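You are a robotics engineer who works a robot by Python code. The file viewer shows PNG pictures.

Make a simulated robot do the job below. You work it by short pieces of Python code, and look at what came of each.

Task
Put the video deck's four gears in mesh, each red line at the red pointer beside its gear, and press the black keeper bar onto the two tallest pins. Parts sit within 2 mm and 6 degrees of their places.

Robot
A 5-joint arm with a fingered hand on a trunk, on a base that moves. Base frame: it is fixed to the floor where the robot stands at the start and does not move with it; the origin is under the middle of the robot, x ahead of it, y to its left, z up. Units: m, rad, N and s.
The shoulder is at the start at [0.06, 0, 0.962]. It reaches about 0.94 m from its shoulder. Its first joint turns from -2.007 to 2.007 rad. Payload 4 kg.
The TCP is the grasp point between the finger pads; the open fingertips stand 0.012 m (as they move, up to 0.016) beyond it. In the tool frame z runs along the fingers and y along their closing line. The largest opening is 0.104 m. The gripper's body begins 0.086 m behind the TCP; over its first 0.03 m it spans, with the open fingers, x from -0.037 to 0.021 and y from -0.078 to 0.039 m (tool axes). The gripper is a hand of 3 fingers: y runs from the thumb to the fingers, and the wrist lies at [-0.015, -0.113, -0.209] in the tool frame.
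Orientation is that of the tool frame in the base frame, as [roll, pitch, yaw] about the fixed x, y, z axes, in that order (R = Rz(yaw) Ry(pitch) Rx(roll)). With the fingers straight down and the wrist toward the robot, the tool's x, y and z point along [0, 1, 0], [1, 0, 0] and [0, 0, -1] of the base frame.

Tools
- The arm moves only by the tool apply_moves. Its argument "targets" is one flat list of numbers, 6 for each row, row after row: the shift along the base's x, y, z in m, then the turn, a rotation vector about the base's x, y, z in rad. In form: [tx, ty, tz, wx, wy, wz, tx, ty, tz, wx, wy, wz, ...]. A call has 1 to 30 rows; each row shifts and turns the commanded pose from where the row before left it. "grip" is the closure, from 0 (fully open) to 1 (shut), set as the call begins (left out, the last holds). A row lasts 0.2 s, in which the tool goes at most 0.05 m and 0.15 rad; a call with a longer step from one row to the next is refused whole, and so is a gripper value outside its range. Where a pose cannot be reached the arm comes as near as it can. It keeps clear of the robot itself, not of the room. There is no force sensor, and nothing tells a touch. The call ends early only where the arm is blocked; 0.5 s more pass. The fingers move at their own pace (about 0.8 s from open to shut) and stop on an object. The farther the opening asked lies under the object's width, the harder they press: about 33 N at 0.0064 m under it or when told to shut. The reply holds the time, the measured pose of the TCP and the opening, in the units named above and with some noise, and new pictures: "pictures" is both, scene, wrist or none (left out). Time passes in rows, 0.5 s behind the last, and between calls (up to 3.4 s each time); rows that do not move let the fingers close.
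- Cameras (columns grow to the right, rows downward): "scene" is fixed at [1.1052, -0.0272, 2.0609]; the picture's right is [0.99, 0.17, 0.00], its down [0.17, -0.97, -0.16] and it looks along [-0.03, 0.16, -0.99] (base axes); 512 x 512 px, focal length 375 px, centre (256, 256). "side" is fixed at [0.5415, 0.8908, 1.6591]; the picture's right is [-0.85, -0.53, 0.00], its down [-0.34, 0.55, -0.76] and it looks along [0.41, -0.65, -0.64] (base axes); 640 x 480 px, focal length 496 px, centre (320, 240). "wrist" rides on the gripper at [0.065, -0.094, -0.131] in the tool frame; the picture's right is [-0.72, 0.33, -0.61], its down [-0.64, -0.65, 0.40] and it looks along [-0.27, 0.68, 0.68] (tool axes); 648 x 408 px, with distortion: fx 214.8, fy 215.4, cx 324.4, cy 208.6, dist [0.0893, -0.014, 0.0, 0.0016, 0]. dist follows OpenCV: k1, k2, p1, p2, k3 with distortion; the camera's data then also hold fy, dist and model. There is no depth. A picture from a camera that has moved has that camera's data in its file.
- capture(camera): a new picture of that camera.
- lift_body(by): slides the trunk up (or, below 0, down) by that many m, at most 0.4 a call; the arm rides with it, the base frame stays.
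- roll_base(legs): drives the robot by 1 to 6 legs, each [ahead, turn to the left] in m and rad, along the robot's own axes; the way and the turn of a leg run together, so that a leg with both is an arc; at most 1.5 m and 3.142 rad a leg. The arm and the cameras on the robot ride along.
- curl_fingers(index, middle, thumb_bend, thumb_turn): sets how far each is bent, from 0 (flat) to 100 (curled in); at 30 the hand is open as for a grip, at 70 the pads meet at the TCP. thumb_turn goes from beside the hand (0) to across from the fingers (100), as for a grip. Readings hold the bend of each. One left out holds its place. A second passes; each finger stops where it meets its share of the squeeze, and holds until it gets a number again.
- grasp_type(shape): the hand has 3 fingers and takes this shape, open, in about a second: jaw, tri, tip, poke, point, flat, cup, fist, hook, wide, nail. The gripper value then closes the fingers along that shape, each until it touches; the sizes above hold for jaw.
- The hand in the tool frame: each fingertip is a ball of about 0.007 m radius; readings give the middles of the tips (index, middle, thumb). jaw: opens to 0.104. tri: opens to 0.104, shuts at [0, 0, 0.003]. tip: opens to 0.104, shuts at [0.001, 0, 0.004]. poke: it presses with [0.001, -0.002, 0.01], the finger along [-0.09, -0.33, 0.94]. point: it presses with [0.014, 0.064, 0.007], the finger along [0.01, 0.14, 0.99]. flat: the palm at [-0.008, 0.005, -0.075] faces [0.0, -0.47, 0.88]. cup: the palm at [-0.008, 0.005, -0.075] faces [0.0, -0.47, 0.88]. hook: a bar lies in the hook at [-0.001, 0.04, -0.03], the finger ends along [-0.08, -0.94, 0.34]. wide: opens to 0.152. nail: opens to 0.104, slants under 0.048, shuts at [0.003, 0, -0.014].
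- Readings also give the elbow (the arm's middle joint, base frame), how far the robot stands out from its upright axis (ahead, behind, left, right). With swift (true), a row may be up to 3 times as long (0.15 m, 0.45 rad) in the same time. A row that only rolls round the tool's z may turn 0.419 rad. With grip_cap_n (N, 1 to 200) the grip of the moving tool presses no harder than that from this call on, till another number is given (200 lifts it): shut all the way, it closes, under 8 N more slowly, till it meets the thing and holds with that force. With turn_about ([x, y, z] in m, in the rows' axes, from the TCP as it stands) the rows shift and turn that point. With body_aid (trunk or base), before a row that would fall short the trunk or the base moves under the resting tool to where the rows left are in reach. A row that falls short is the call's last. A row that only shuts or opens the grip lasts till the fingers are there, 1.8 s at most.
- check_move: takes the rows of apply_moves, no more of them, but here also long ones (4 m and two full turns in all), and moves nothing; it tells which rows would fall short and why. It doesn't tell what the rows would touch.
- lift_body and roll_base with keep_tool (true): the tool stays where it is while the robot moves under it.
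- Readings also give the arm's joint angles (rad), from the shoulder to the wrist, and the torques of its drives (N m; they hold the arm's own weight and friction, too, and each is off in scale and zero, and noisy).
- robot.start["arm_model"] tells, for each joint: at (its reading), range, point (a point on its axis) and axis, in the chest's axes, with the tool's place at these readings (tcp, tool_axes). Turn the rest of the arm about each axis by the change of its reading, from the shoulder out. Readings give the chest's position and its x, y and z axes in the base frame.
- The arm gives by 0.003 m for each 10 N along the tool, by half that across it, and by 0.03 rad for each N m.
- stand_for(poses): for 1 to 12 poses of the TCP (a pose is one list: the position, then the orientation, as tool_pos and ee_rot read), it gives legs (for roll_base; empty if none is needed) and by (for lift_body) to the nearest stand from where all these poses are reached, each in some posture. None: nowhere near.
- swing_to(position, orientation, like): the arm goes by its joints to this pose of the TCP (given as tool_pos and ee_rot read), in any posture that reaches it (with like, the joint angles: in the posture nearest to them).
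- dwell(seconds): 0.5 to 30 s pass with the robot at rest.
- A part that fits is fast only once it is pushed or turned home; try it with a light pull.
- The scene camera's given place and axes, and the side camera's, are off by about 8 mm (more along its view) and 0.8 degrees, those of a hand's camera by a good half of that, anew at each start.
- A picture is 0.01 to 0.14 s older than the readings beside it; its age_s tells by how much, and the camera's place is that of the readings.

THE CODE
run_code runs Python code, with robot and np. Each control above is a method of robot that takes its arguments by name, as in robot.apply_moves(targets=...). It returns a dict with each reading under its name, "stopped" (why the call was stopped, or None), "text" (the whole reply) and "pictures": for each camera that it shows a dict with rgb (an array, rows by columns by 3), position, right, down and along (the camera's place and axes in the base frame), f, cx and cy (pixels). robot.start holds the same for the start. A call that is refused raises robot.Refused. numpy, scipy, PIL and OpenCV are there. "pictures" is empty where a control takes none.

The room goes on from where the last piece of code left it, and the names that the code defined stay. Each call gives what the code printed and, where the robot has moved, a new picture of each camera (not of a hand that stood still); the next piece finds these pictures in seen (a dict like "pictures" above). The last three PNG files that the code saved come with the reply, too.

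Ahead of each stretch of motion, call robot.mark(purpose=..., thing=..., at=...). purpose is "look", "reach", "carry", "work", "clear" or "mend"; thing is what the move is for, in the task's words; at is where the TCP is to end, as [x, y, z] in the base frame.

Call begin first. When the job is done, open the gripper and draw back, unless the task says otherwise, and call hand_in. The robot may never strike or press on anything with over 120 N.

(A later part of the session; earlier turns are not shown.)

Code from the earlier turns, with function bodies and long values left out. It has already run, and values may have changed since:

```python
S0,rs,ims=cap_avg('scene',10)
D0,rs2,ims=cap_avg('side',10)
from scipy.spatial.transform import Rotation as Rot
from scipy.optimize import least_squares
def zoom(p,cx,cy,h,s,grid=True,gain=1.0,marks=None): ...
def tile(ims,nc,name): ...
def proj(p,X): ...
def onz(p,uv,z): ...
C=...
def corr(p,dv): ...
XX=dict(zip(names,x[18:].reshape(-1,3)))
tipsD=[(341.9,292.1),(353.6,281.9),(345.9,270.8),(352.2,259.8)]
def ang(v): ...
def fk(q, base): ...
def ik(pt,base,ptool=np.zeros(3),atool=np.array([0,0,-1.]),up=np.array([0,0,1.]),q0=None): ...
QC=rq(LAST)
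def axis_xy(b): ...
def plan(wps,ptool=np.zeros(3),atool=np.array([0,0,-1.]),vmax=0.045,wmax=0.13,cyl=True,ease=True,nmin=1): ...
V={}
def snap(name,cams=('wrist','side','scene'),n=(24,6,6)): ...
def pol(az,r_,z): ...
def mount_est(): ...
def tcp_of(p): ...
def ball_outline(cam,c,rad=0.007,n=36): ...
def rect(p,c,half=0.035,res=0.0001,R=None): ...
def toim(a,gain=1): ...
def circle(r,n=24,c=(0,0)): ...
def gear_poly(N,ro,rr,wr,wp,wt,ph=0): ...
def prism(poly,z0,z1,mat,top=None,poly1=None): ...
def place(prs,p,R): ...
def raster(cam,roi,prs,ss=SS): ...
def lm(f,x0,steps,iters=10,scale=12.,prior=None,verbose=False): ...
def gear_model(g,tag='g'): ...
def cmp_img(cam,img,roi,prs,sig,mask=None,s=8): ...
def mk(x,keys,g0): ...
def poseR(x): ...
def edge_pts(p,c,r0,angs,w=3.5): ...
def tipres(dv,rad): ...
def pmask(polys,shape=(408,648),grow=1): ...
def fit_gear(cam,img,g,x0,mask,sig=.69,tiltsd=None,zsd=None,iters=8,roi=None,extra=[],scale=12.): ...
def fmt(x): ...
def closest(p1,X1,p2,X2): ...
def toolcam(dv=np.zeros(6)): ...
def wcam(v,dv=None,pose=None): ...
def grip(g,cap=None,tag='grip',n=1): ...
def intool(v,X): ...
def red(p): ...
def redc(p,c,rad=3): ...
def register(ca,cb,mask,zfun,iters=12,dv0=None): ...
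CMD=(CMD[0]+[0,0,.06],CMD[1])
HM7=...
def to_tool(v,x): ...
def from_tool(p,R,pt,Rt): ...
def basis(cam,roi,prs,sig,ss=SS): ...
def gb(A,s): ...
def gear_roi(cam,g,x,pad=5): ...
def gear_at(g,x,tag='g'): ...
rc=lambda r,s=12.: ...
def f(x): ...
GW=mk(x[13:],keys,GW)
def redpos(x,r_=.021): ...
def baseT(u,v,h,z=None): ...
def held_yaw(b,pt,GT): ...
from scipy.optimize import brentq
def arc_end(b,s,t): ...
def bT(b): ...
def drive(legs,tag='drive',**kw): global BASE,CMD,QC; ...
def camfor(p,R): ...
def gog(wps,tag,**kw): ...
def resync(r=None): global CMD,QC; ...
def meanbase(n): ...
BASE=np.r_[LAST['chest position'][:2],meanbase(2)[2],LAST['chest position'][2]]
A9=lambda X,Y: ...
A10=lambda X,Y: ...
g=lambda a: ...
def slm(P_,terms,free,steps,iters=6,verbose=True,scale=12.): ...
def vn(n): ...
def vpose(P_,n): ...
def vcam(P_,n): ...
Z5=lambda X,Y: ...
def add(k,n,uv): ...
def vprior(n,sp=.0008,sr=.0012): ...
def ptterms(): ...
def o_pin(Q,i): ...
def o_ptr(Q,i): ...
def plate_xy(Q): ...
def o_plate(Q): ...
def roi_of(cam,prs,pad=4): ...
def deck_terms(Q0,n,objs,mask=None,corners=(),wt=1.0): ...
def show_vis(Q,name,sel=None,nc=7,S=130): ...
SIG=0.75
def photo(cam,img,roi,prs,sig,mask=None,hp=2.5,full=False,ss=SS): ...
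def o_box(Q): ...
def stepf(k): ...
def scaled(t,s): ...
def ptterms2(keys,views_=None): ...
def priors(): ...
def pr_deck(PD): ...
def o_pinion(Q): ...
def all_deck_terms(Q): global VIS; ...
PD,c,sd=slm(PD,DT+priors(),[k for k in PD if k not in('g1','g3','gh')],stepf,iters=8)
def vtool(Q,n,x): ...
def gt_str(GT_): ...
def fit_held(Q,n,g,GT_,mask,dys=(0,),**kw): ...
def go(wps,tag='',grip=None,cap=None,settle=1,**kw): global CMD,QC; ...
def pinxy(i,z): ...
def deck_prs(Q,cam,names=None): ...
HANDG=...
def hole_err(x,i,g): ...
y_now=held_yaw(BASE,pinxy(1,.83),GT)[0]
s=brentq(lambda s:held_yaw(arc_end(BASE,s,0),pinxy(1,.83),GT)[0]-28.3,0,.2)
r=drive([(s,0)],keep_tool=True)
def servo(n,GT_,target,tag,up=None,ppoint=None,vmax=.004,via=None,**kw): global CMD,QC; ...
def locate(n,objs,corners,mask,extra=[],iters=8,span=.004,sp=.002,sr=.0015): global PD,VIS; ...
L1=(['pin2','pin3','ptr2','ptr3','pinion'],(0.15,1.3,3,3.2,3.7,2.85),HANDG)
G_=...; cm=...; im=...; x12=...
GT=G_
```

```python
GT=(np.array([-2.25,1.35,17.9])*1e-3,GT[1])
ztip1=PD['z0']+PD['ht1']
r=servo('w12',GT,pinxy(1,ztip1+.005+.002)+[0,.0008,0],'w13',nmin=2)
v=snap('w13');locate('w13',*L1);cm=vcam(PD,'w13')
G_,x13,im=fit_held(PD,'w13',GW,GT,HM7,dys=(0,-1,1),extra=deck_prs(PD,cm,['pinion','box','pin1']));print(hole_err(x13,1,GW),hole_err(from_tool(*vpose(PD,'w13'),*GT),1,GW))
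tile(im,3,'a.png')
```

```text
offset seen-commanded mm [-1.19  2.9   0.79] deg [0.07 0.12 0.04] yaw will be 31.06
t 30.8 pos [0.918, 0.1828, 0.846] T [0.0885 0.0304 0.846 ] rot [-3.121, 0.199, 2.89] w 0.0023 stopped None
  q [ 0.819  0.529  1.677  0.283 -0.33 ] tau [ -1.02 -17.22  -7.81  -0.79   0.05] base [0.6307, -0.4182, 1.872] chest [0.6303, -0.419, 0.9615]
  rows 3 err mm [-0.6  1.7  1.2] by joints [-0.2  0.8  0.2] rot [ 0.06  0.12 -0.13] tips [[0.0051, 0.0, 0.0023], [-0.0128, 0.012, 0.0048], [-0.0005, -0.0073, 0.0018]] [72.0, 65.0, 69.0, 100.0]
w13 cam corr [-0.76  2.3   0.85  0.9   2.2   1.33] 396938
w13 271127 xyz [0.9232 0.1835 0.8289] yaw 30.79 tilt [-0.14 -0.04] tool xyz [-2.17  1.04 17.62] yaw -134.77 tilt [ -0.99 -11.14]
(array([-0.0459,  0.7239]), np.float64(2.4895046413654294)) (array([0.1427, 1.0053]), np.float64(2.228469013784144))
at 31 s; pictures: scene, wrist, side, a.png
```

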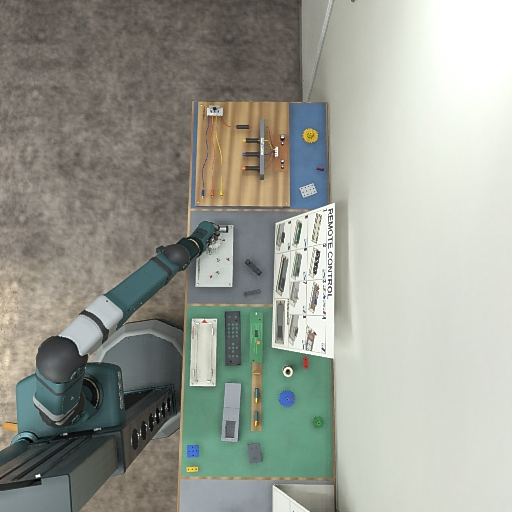

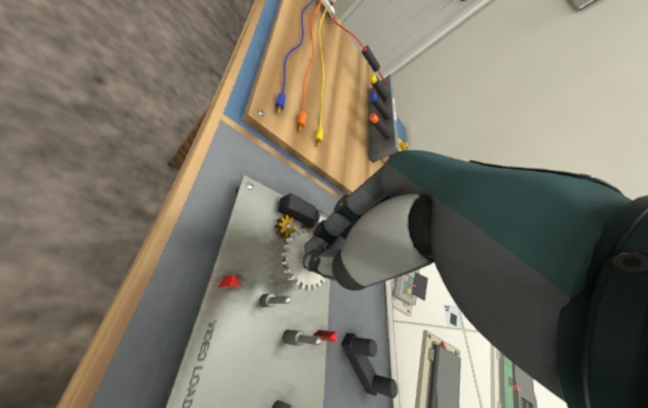

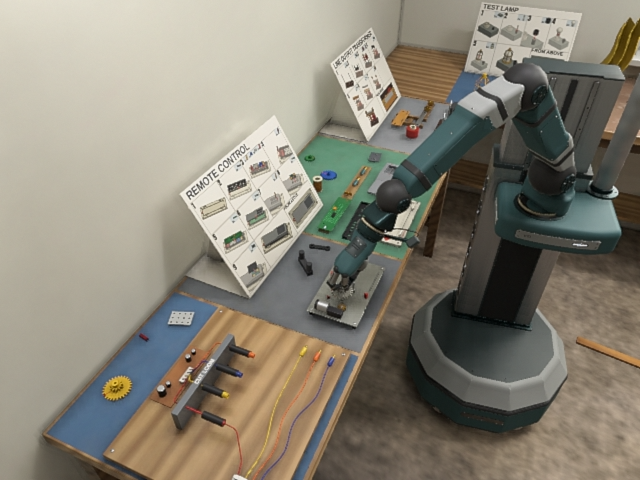

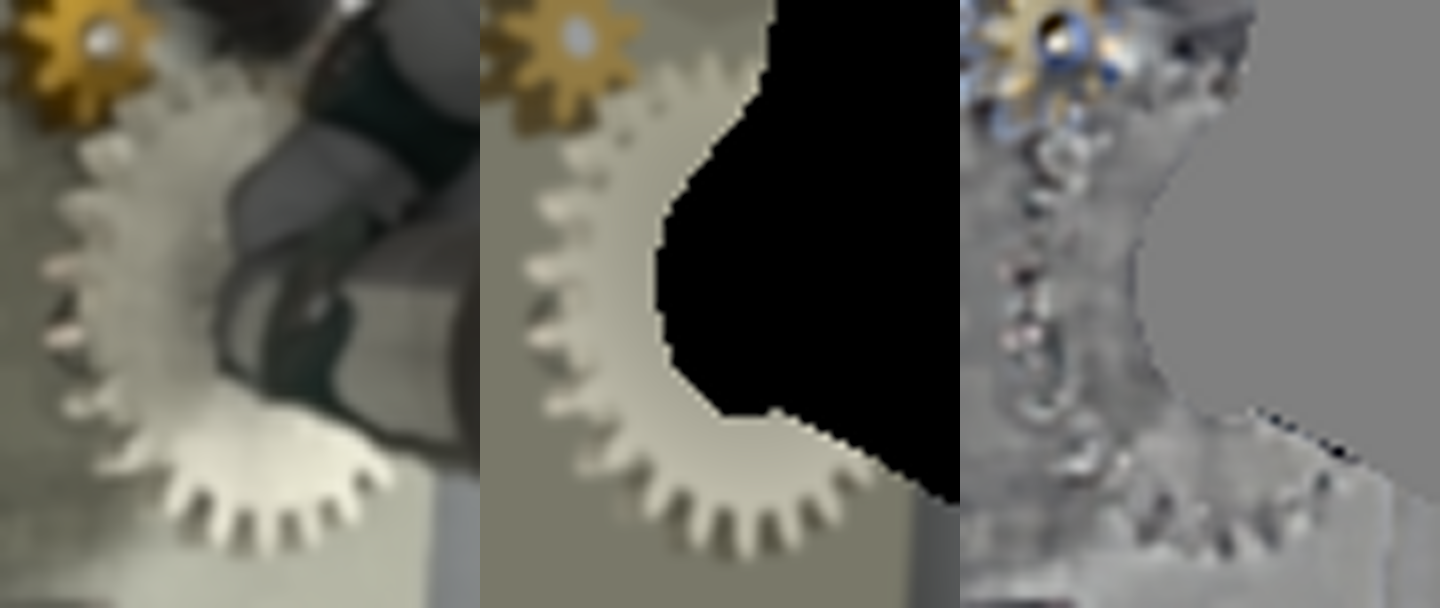

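```python
robot.mark(purpose='carry',thing='white gear',at=[0.918,0.182,0.822])
GT=(np.array([-2.2,1.2,17.75])*1e-3,G_[1])
r=servo('w13',GT,pinxy(1,ztip1+.005-.0035),'w14',via=[pinxy(1,ztip1+.005+.0007)],vmax=.002)
v=snap('w14');locate('w14',*L1);cm=vcam(PD,'w14')
G_,x14,im=fit_held(PD,'w14',GW,GT,HM7,dys=(0,-1,1),extra=deck_prs(PD,cm,['pinion','box','pin1']));print(hole_err(x14,1,GW),hole_err(from_tool(*vpose(PD,'w14'),*GT),1,GW))
tile(im,3,'a.png')
```

```text
offset seen-commanded mm [-1.04  3.1   1.02] deg [ 0.11  0.24 -0.06] yaw will be 30.6
t 31.9 pos [0.9173, 0.1814, 0.8382] T [0.0876 0.0291 0.8382] rot [-3.121, 0.2, 2.89] w 0.0026 stopped None
  q [ 0.82   0.536  1.686  0.267 -0.33 ] tau [ -0.88 -17.45  -7.52  -0.83   0.03] base [0.6307, -0.4182, 1.872] chest [0.6303, -0.4189, 0.9615]
  rows 5 err mm [-1.2  1.2 -0.7] by joints [-0.1  0.5 -0.3] rot [-0.08  0.07 -0.  ] tips [[0.0053, -0.0012, 0.0028], [-0.0128, 0.012, 0.0048], [-0.0005, -0.0073, 0.0018]] [72.0, 66.0, 69.0, 100.0]
w14 cam corr [-0.7   2.5   1.02 -0.45  0.37  1.29] 393073
w14 295643 xyz [0.9235 0.1828 0.8224] yaw 30.32 tilt [0.79 0.23] tool xyz [-2.28  1.39 18.06] yaw -135.25 tilt [ -1.87 -11.75]
(array([0.3227, 0.0798]), np.float64(-4.074575078874217)) (array([ 0.1768, -0.1514]), np.float64(-3.7787857143971664))
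at 32 s; pictures: scene, wrist, side, a.png
```

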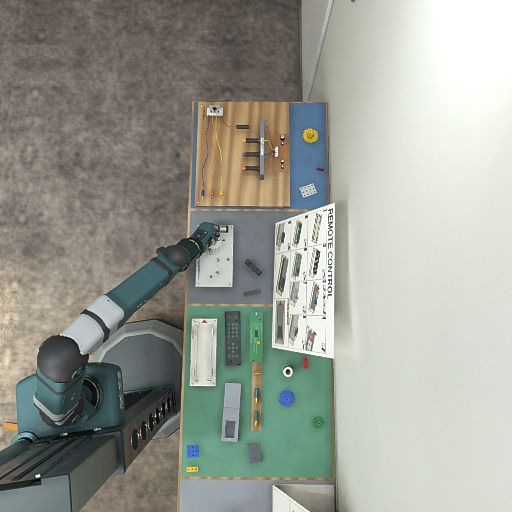

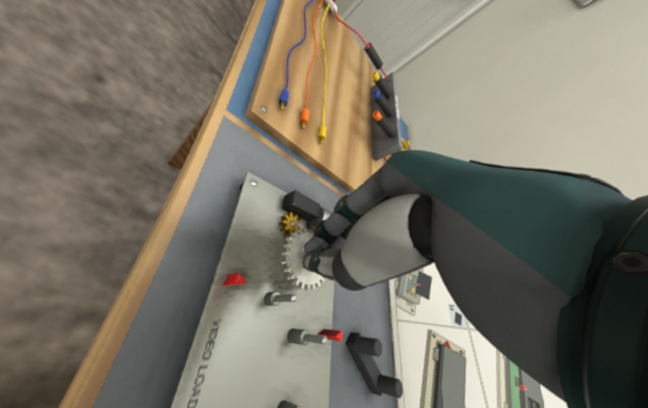

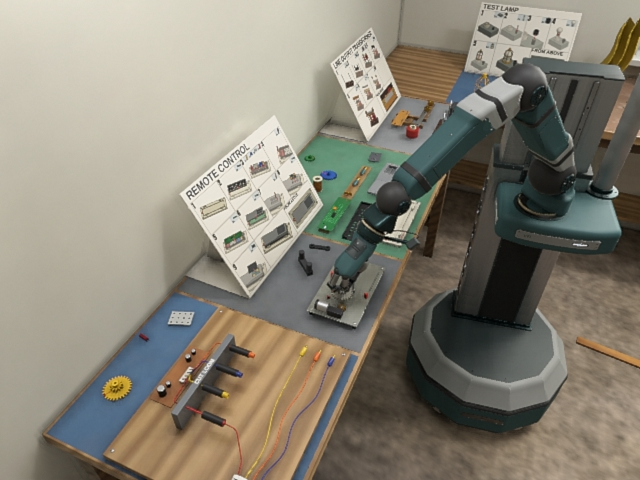

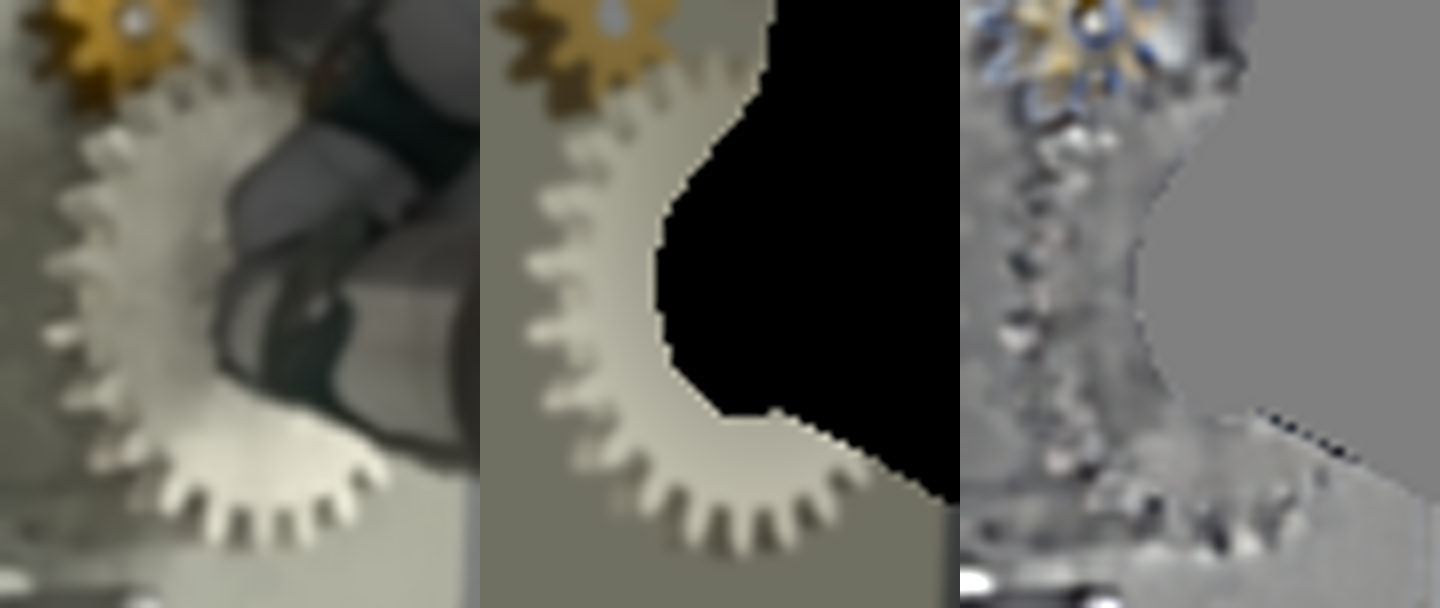

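```python
def up_for_yaw(n,GT_,target,yaw,pt=None):
    """the least tilt of the held thing that gives it this yaw from the present stand"""
    p,R=vpose(PD,n);pc,Rc=V[n]['cmd'];pt=GT_[0] if pt is None else pt;off=(p+R@pt)-(pc+Rc@pt);dR=R@Rc.T
    def f(q):
        p,R=fk(q,BASE);Rg=dR@R@GT_[1];x=from_tool(np.zeros(3),np.eye(3),np.zeros(3),Rg)
        return np.r_[(p+R@pt+off-target)*100,((x[3]-np.radians(yaw)+np.pi)%(2*np.pi)-np.pi)*30,x[4:]]
    q=least_squares(f,QC).x;u=(dR@fk(q,BASE)[1]@GT_[1])[:,2];print('  tilt needed',np.degrees(np.arccos(u[2])).round(2));return u
GT=(np.array([-2.25,1.3,17.9])*1e-3,Rot.from_matrix(np.array([G_[1],GT[1]])).mean().as_matrix())
mid=GT[0]+GT[1]@[0,0,.002]
tg=pinxy(1,.8118+.002);u=up_for_yaw('w14',GT,tg,28.8,mid)
r=servo('w14',GT,tg,'w15',up=u,ppoint=mid,vmax=.003)
v=snap('w15');locate('w15',*L1);cm=vcam(PD,'w15')
G_,x15,im=fit_held(PD,'w15',GW,GT,HM7,dys=(0,-1,1),extra=deck_prs(PD,cm,['pinion','box','pin1']));print(hole_err(x15,1,GW))
tile(im,3,'a.png');tile([zoom(v['wrist'],300,245,50,9),zoom(v['side'],342,294,25,18)],2,'b.png')
```

```text
tilt needed 1.39
  offset seen-commanded mm [-0.87  2.97  0.74] deg [-0.1   0.09  0.07] yaw will be 28.81
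t 33.2 pos [0.9168, 0.1817, 0.829] T [0.0872 0.0295 0.829 ] rot [-3.119, 0.178, 2.862] w 0.0026 stopped None
  q [ 0.822  0.553  1.688  0.255 -0.297] tau [ -1.18 -17.39  -7.33  -0.61   0.04] base [0.6306, -0.4182, 1.872] chest [0.6303, -0.4189, 0.9615]
  rows 6 err mm [-1.8  1.3  0.7] by joints [-0.4  0.1  0.3] rot [-0.23  0.08  0.1 ] tips [[0.0046, 0.0003, 0.0017], [-0.0128, 0.012, 0.0048], [-0.0005, -0.0073, 0.0018]] [72.0, 65.0, 69.0, 100.0]
w15 cam corr [-0.77  2.65  0.53  0.76  1.17  0.9 ] 365497
w15 347229 xyz [0.9228 0.1827 0.8121] yaw 28.39 tilt [1.95 1.24] tool xyz [-2.17  1.48 17.68] yaw -135.61 tilt [ -2.75 -11.79]
(array([-0.5488,  0.1001]), np.float64(-14.329358769058505))
at 33 s; pictures: scene, wrist, side, a.png, b.png
```

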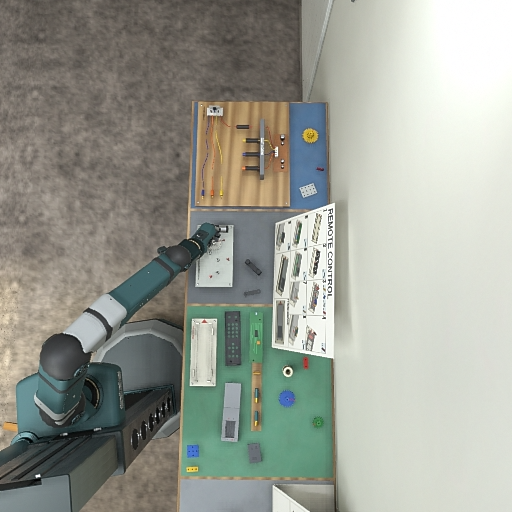

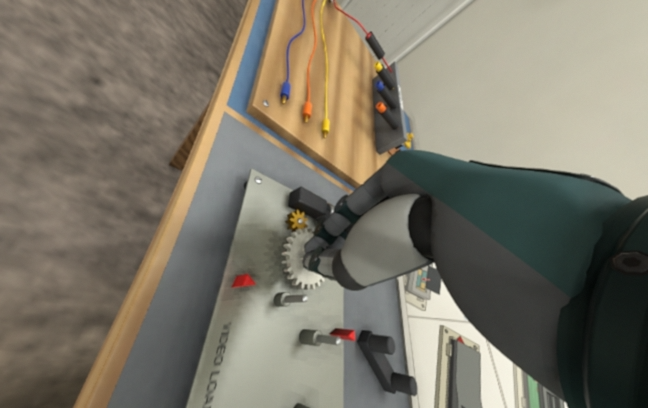

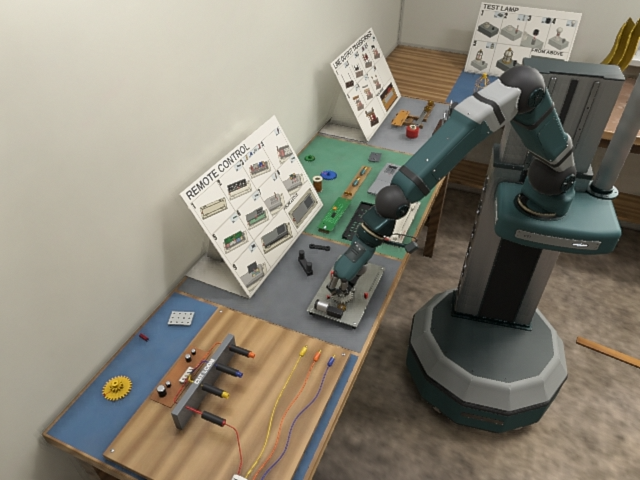

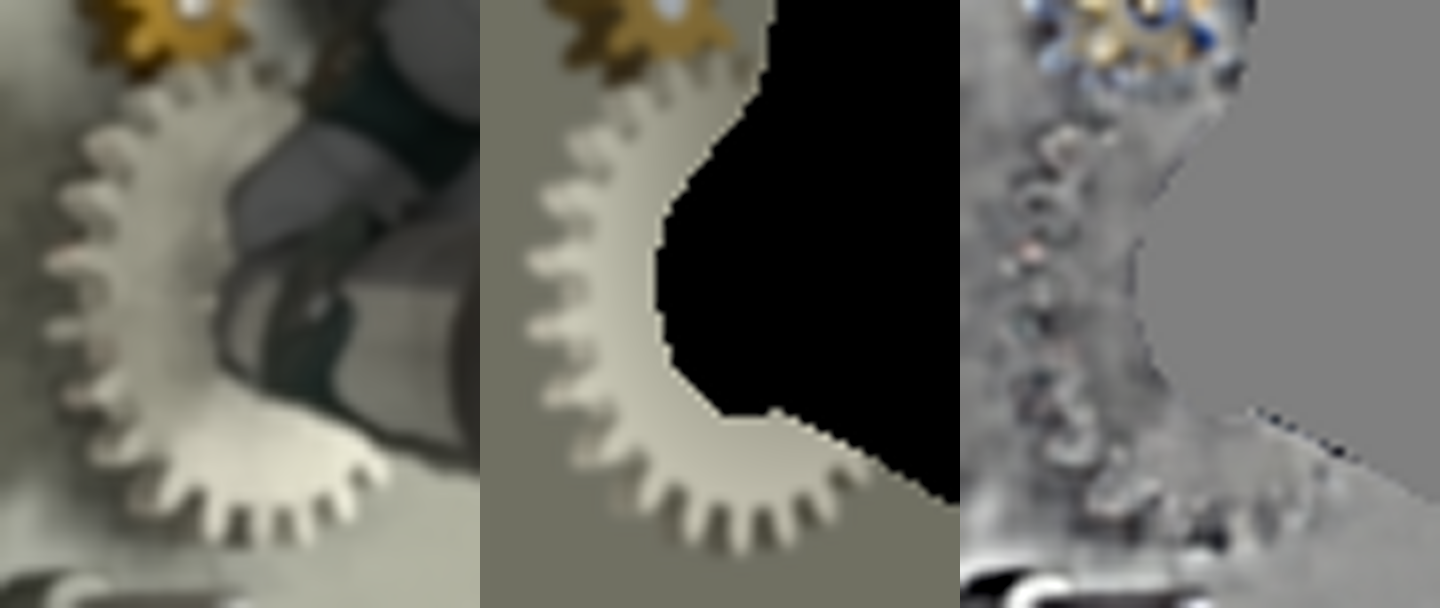

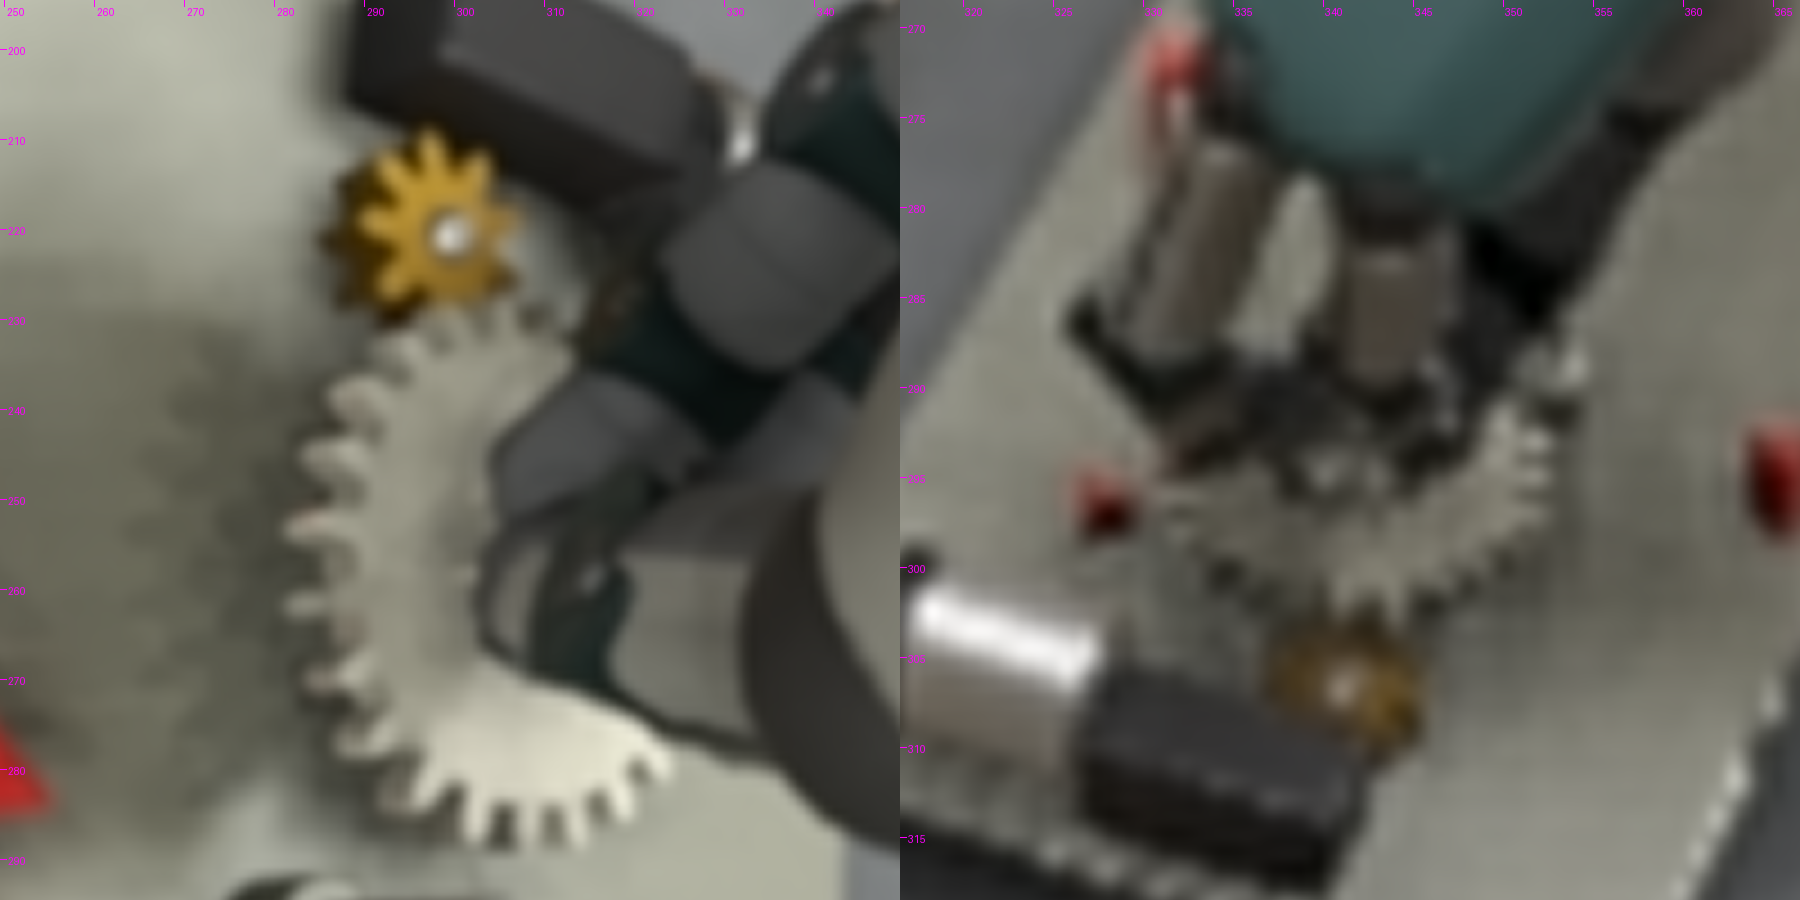

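```python
def shift(d,tag,step=.002,settle=1,**kw):
    p=CMD[0]+np.asarray(d,float);return go([p],tag,atool=CMD[1].T@[0,0,1.],cyl=False,vmax=step,settle=settle,**kw)
r=shift([0,0,-.0081],'w16',.0025)
v=snap('w16');locate('w16',*L1);cm=vcam(PD,'w16')
G_,x16,im=fit_held(PD,'w16',GW,G_,HM7,dys=(0,-1,1),extra=deck_prs(PD,cm,['pinion','box','pin1']));print(hole_err(x16,1,GW))
tile(im,3,'a.png');tile([zoom(v['wrist'],300,245,50,9),zoom(v['side'],342,294,25,18)],2,'b.png')
tile([zoom(V['w16']['scene'],216,240,16,20),zoom(red(V['w16']['scene']),216,240,16,20),zoom(red(V['w16']['side']),338,294,16,20)],3,'c.png')
```

```text
t 34.4 pos [0.9175, 0.1832, 0.8224] T [0.0881 0.0309 0.8224] rot [-3.119, 0.179, 2.864] w 0.0031 stopped None
  q [ 0.822  0.565  1.691  0.237 -0.298] tau [ -1.08 -15.78  -6.22  -0.07   0.06] base [0.6306, -0.4182, 1.872] chest [0.6302, -0.4189, 0.9616]
  rows 5 err mm [-1.1  2.8  2.2] by joints [0.1 0.9 1.7] rot [-0.1  -0.03  0.14] tips [[0.0051, -0.0008, 0.001], [-0.0123, 0.0122, 0.0038], [0.0011, -0.0066, 0.0013]] [72.0, 66.0, 69.0, 100.0]
w16 cam corr [-1.21  1.72  0.18  0.32  1.87  1.2 ] 350498
w16 305047 xyz [0.9236 0.1827 0.8049] yaw 28.90 tilt [ 0.58 -0.2 ] tool xyz [-2.8   1.8  17.97] yaw -135.09 tilt [ -1.7  -10.08]
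(array([0.3957, 0.0002]), np.float64(-21.56911940044704))
at 34 s; pictures: scene, wrist, side, a.png, b.png, c.png
```

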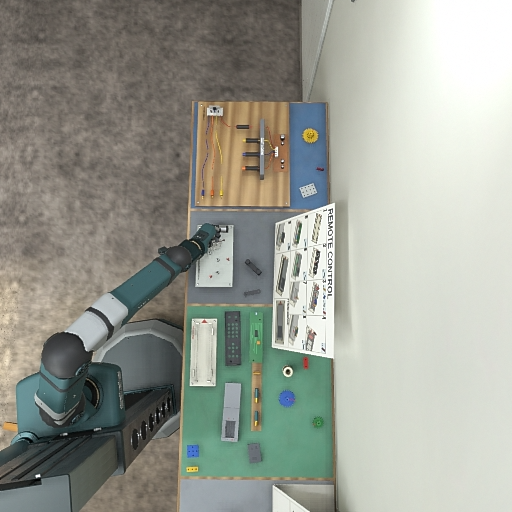

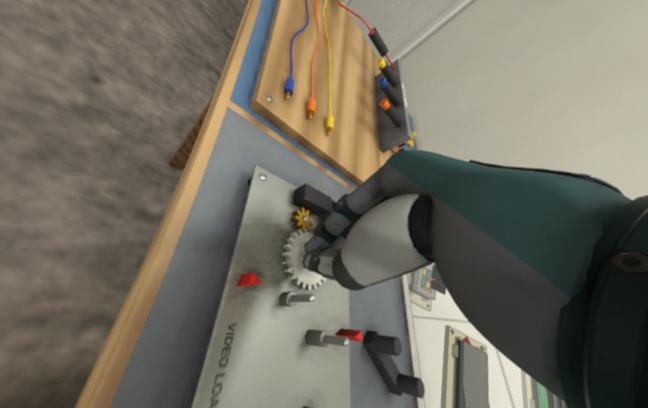

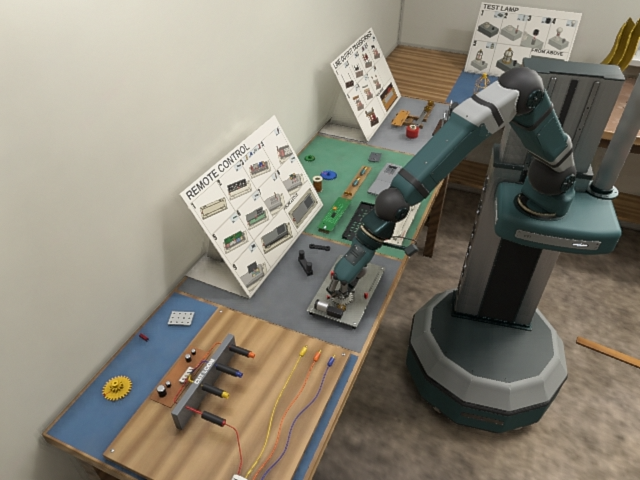

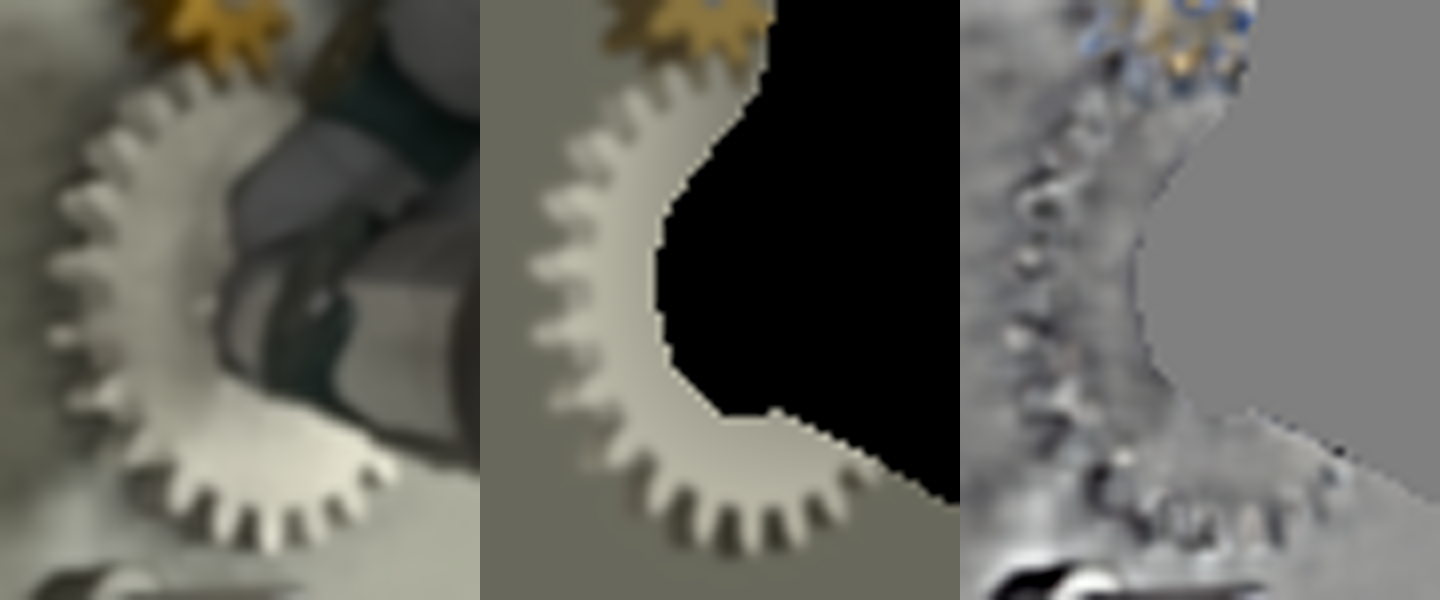

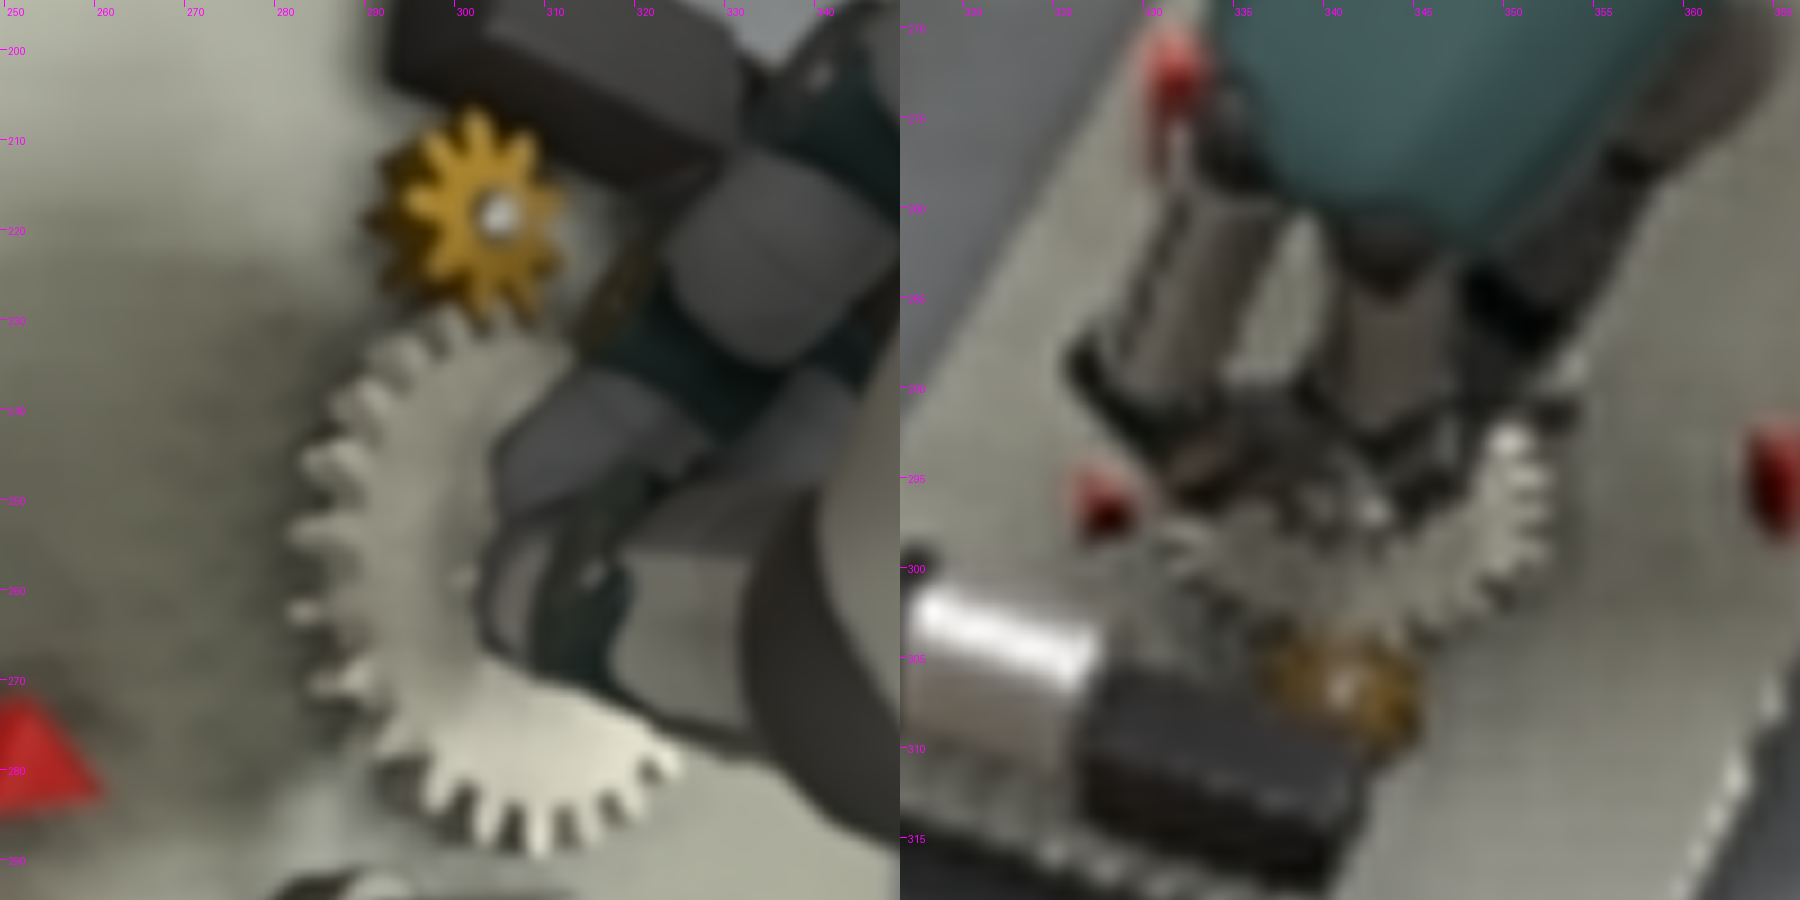

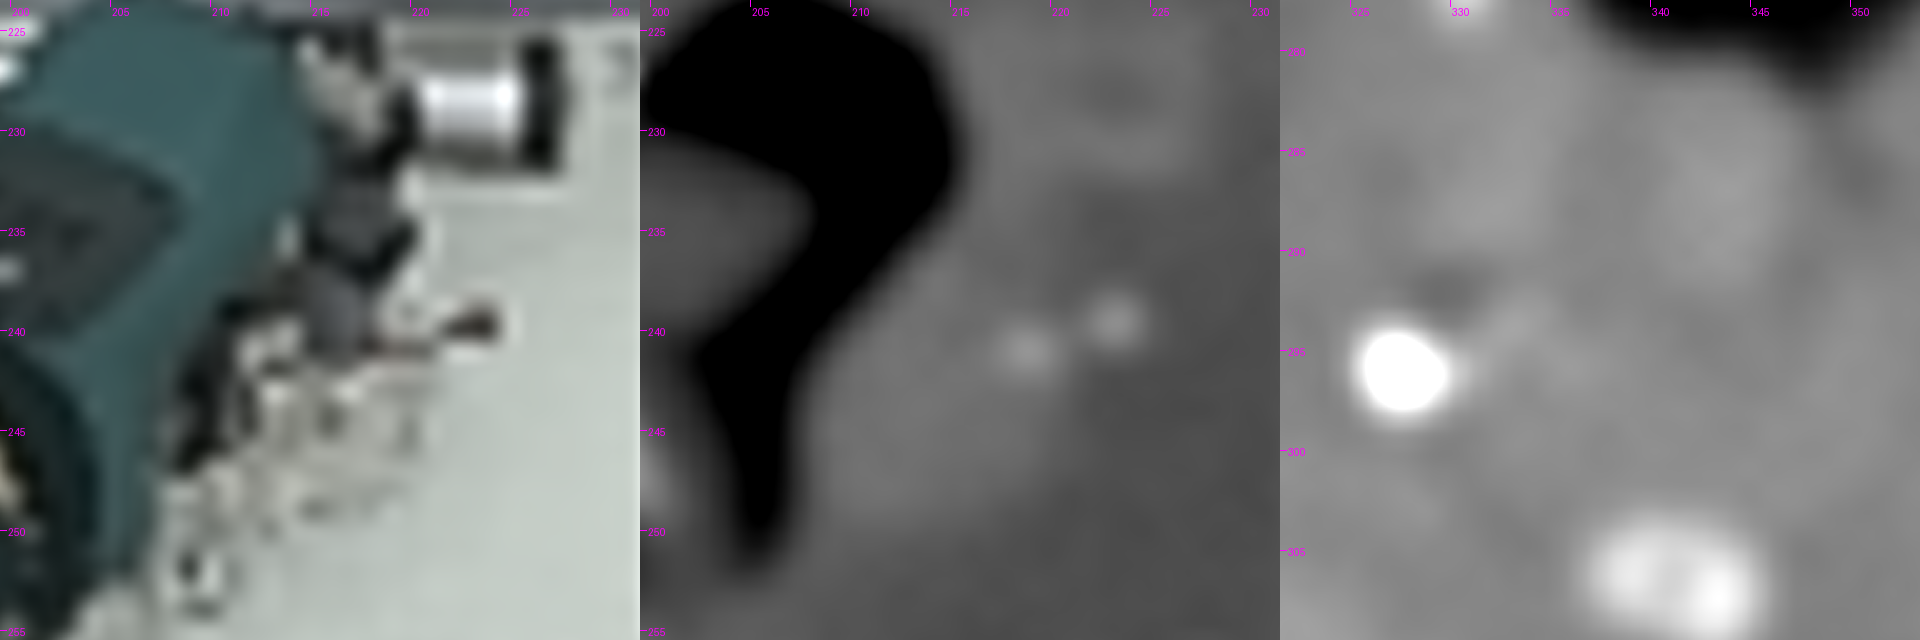

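```python
PD['ht1'];FIX={'S':S0,'D':D0}
def fixcam(Q,k):
    p=dict(FIX[k]);p['cx']=p['cx']-.5;p['cy']=p['cy']-.5;return corr(p,np.array([Q[k+'c%d'%i] for i in range(6)]))
QF={k+'c%d'%i:0. for k in'SD' for i in range(6)}
P3=lambda k:np.array([PD['P'+k+a] for a in'xyz'])
known=[(P3(k),C[k]) for k in('sNW','sNE','sSW','sSE','kW','kE')]+[(np.array([PD['px'],PD['py'],PD['z0']+.009]),C['pinion'])]
tm=[]
for X,(a,b) in known: tm.append((lambda Q,X=X,a=a,b=b:np.r_[proj(fixcam(Q,'S'),X)[0]-a,proj(fixcam(Q,'D'),X)[0]-b]/.3,list(QF),False))
for i in range(1,5): tm.append((lambda Q,i=i:(proj(fixcam(Q,'D'),pinxy(i,PD['z0']+PD[f'ht{i}']))[0]-tipsD[i-1])/.3,list(QF),False))
tm.append((lambda Q:(proj(fixcam(Q,'D'),[1.0000,.2788,.8014])[0]-(291.8,310.0))/.3,list(QF),False))
c8=wcam(V['w8']);tile([zoom(c8,295,192,24,12),zoom(c8,349,181,24,12),zoom(vcam(PD,'w9'),298,41,24,12),zoom(vcam(PD,'w10'),339,110,24,12)],2,'a.png')
for k in('yellow','blue','green'):
    for j,a in enumerate('xyz'): QF[k+a]=XX[k][j]
    tm.append((lambda Q,k=k:np.r_[(proj(fixcam(Q,'S'),[Q[k+a] for a in'xyz'])[0]-C[k][0])/.3,(proj(fixcam(Q,'D'),[Q[k+a] for a in'xyz'])[0]-C[k][1])/(.3 if k=='yellow' else 1.5),(Q[k+'z']-.8014)/(.0005 if k=='yellow' else .004)],list(QF)+[k+a for a in'xyz'],False))
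tm=[(f,list(dict.fromkeys(n)),r_) for f,n,r_ in tm]
tm.append((lambda Q:np.array([Q[k+'c%d'%i]/(.006 if i<3 else .009) for k in'SD' for i in range(6)]),list(QF)[:12],False))
QF,c,sd=slm(QF,tm,list(QF),lambda k:1e-4,iters=10,verbose=False);print(c,{k:round(v*1e3,1) for k,v in QF.items()})
Sc,Dc=fixcam(QF,'S'),fixcam(QF,'D')
```

```text
47.1276596320672 {'Sc0': np.float64(0.8), 'Sc1': np.float64(-0.4), 'Sc2': np.float64(-3.3), 'Sc3': np.float64(-10.2), 'Sc4': np.float64(3.6), 'Sc5': np.float64(-11.7), 'Dc0': np.float64(0.8), 'Dc1': np.float64(13.0), 'Dc2': np.float64(4.9), 'Dc3': np.float64(-5.3), 'Dc4': np.float64(3.8), 'Dc5': np.float64(-2.1), 'yellowx': np.float64(1192.7), 'yellowy': np.float64(627.7), 'yellowz': np.float64(801.5), 'bluex': np.float64(1241.6), 'bluey': np.float64(-281.9), 'bluez': np.float64(799.2), 'greenx': np.float64(1349.8), 'greeny': np.float64(-338.0), 'greenz': np.float64(799.2)}
at 34 s; pictures: a.png
```

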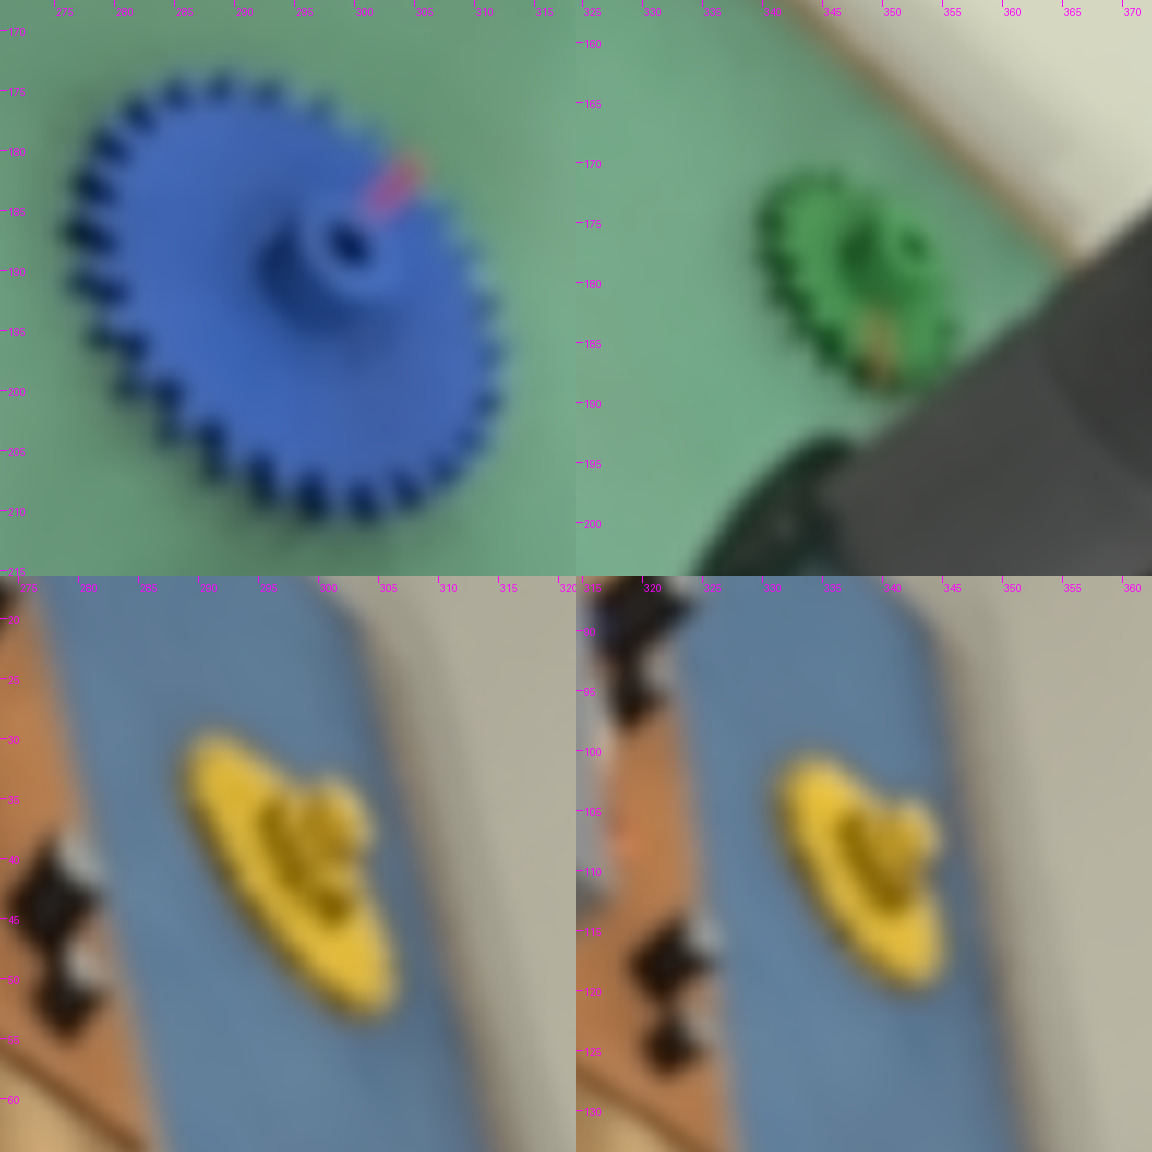

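```python
ZW=0.7862
def gdict(N,Np=0):
    g=dict(GW);g.update(N=N,ro=(N+2)*.001,Np=Np,rop=(Np+2)*.001,php=0.)
    if not Np: g['h3']=g['h1']+.013
    return g
def search_gear(cam,xy,Ns,yaw0,Np=0,mask=None,sig=None,span=9):
    out=[];sig=sig or SIG
    roi=gear_roi(cam,gdict(max(Ns),Np),np.r_[xy,ZW,0,0,0],3);sc=np.linalg.norm(np.r_[xy,ZW]-cam['position'])/cam['f']*.2
    for N in Ns:
        g=gdict(N,Np)
        for dy in np.arange(-span,span+1,4.5):
            f=lambda d:photo(cam,cam['f32'],roi,gear_at(g,np.r_[d[:2],ZW,d[2],0,0]),sig,mask)
            d,c,_=lm(f,np.r_[xy,np.radians(yaw0+dy)],[sc,sc,sc/.02],iters=6);out.append((c,N,d))
    out.sort(key=lambda t:t[0])
    for c,N,d in out[:5]: print('  ',round(c),N,d[:2],np.degrees(d[2]).round(1))
    c,N,d=out[0];x=np.r_[d[:2],ZW,d[2],0,0];return gdict(N,Np),x,cmp_img(cam,cam['f32'],roi,gear_at(gdict(N,Np),x),sig,mask,s=int(420/(roi[2]-roi[0])))
Y0=np.array([QF['yellowx'],QF['yellowy']]);print('line',ang(onz(Dc,(104.0,394.6),ZW)[:2]-Y0),ang(onz(Sc,(312.7,129.3),ZW)[:2]-Y0))
GY,xY,imY=search_gear(Dc,Y0,(26,27,28),75,Np=10,sig=.55)
bc=onz(c8,(294.7,191.7),ZW)[:2];print(bc,ang(onz(c8,(304.3,181.8),ZW)[:2]-bc))
GB,xB,imB=search_gear(c8,bc,(25,26,27),ang(onz(c8,(304.3,181.8),ZW)[:2]-bc),span=4.5)
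gc=onz(c8,(348.2,179.8),ZW)[:2];print(gc,ang(onz(c8,(349.8,187.5),ZW)[:2]-gc))
GG,xG,imG=search_gear(c8,gc,(16,17,18),ang(onz(c8,(349.8,187.5),ZW)[:2]-gc),mask=pmask([[(333,200),(345,192),(348,194),(375,172),(375,215),(333,215)]]))
tile(imY+imB+imG,3,'a.png')
```

```text
line 73.99772793913021 70.82809573319753
   103591 27 [1.1923 0.6283] 72.7
   104224 27 [1.1923 0.6283] 72.7
   122720 27 [1.1923 0.6282] 86.1
   139836 26 [1.1922 0.6292] 71.7
   144280 26 [1.1932 0.6287] 74.3
[ 1.2393 -0.2789] -2.63503470539325
   60178 26 [ 1.2413 -0.28  ] -1.5
   76820 25 [ 1.2404 -0.2795] -7.6
   78544 25 [ 1.2404 -0.2794] -7.3
   88019 26 [ 1.2404 -0.2797] -0.2
   103662 25 [ 1.2392 -0.28  ] 4.0
[ 1.3494 -0.336 ] -142.55409363798796
   27440 17 [ 1.3511 -0.3368] -149.2
   27452 17 [ 1.351  -0.3368] -149.5
   27481 17 [ 1.3511 -0.3368] -149.3
   28183 16 [ 1.3505 -0.3364] -145.9
   28227 16 [ 1.3506 -0.3363] -145.4
at 34 s; pictures: a.png
```

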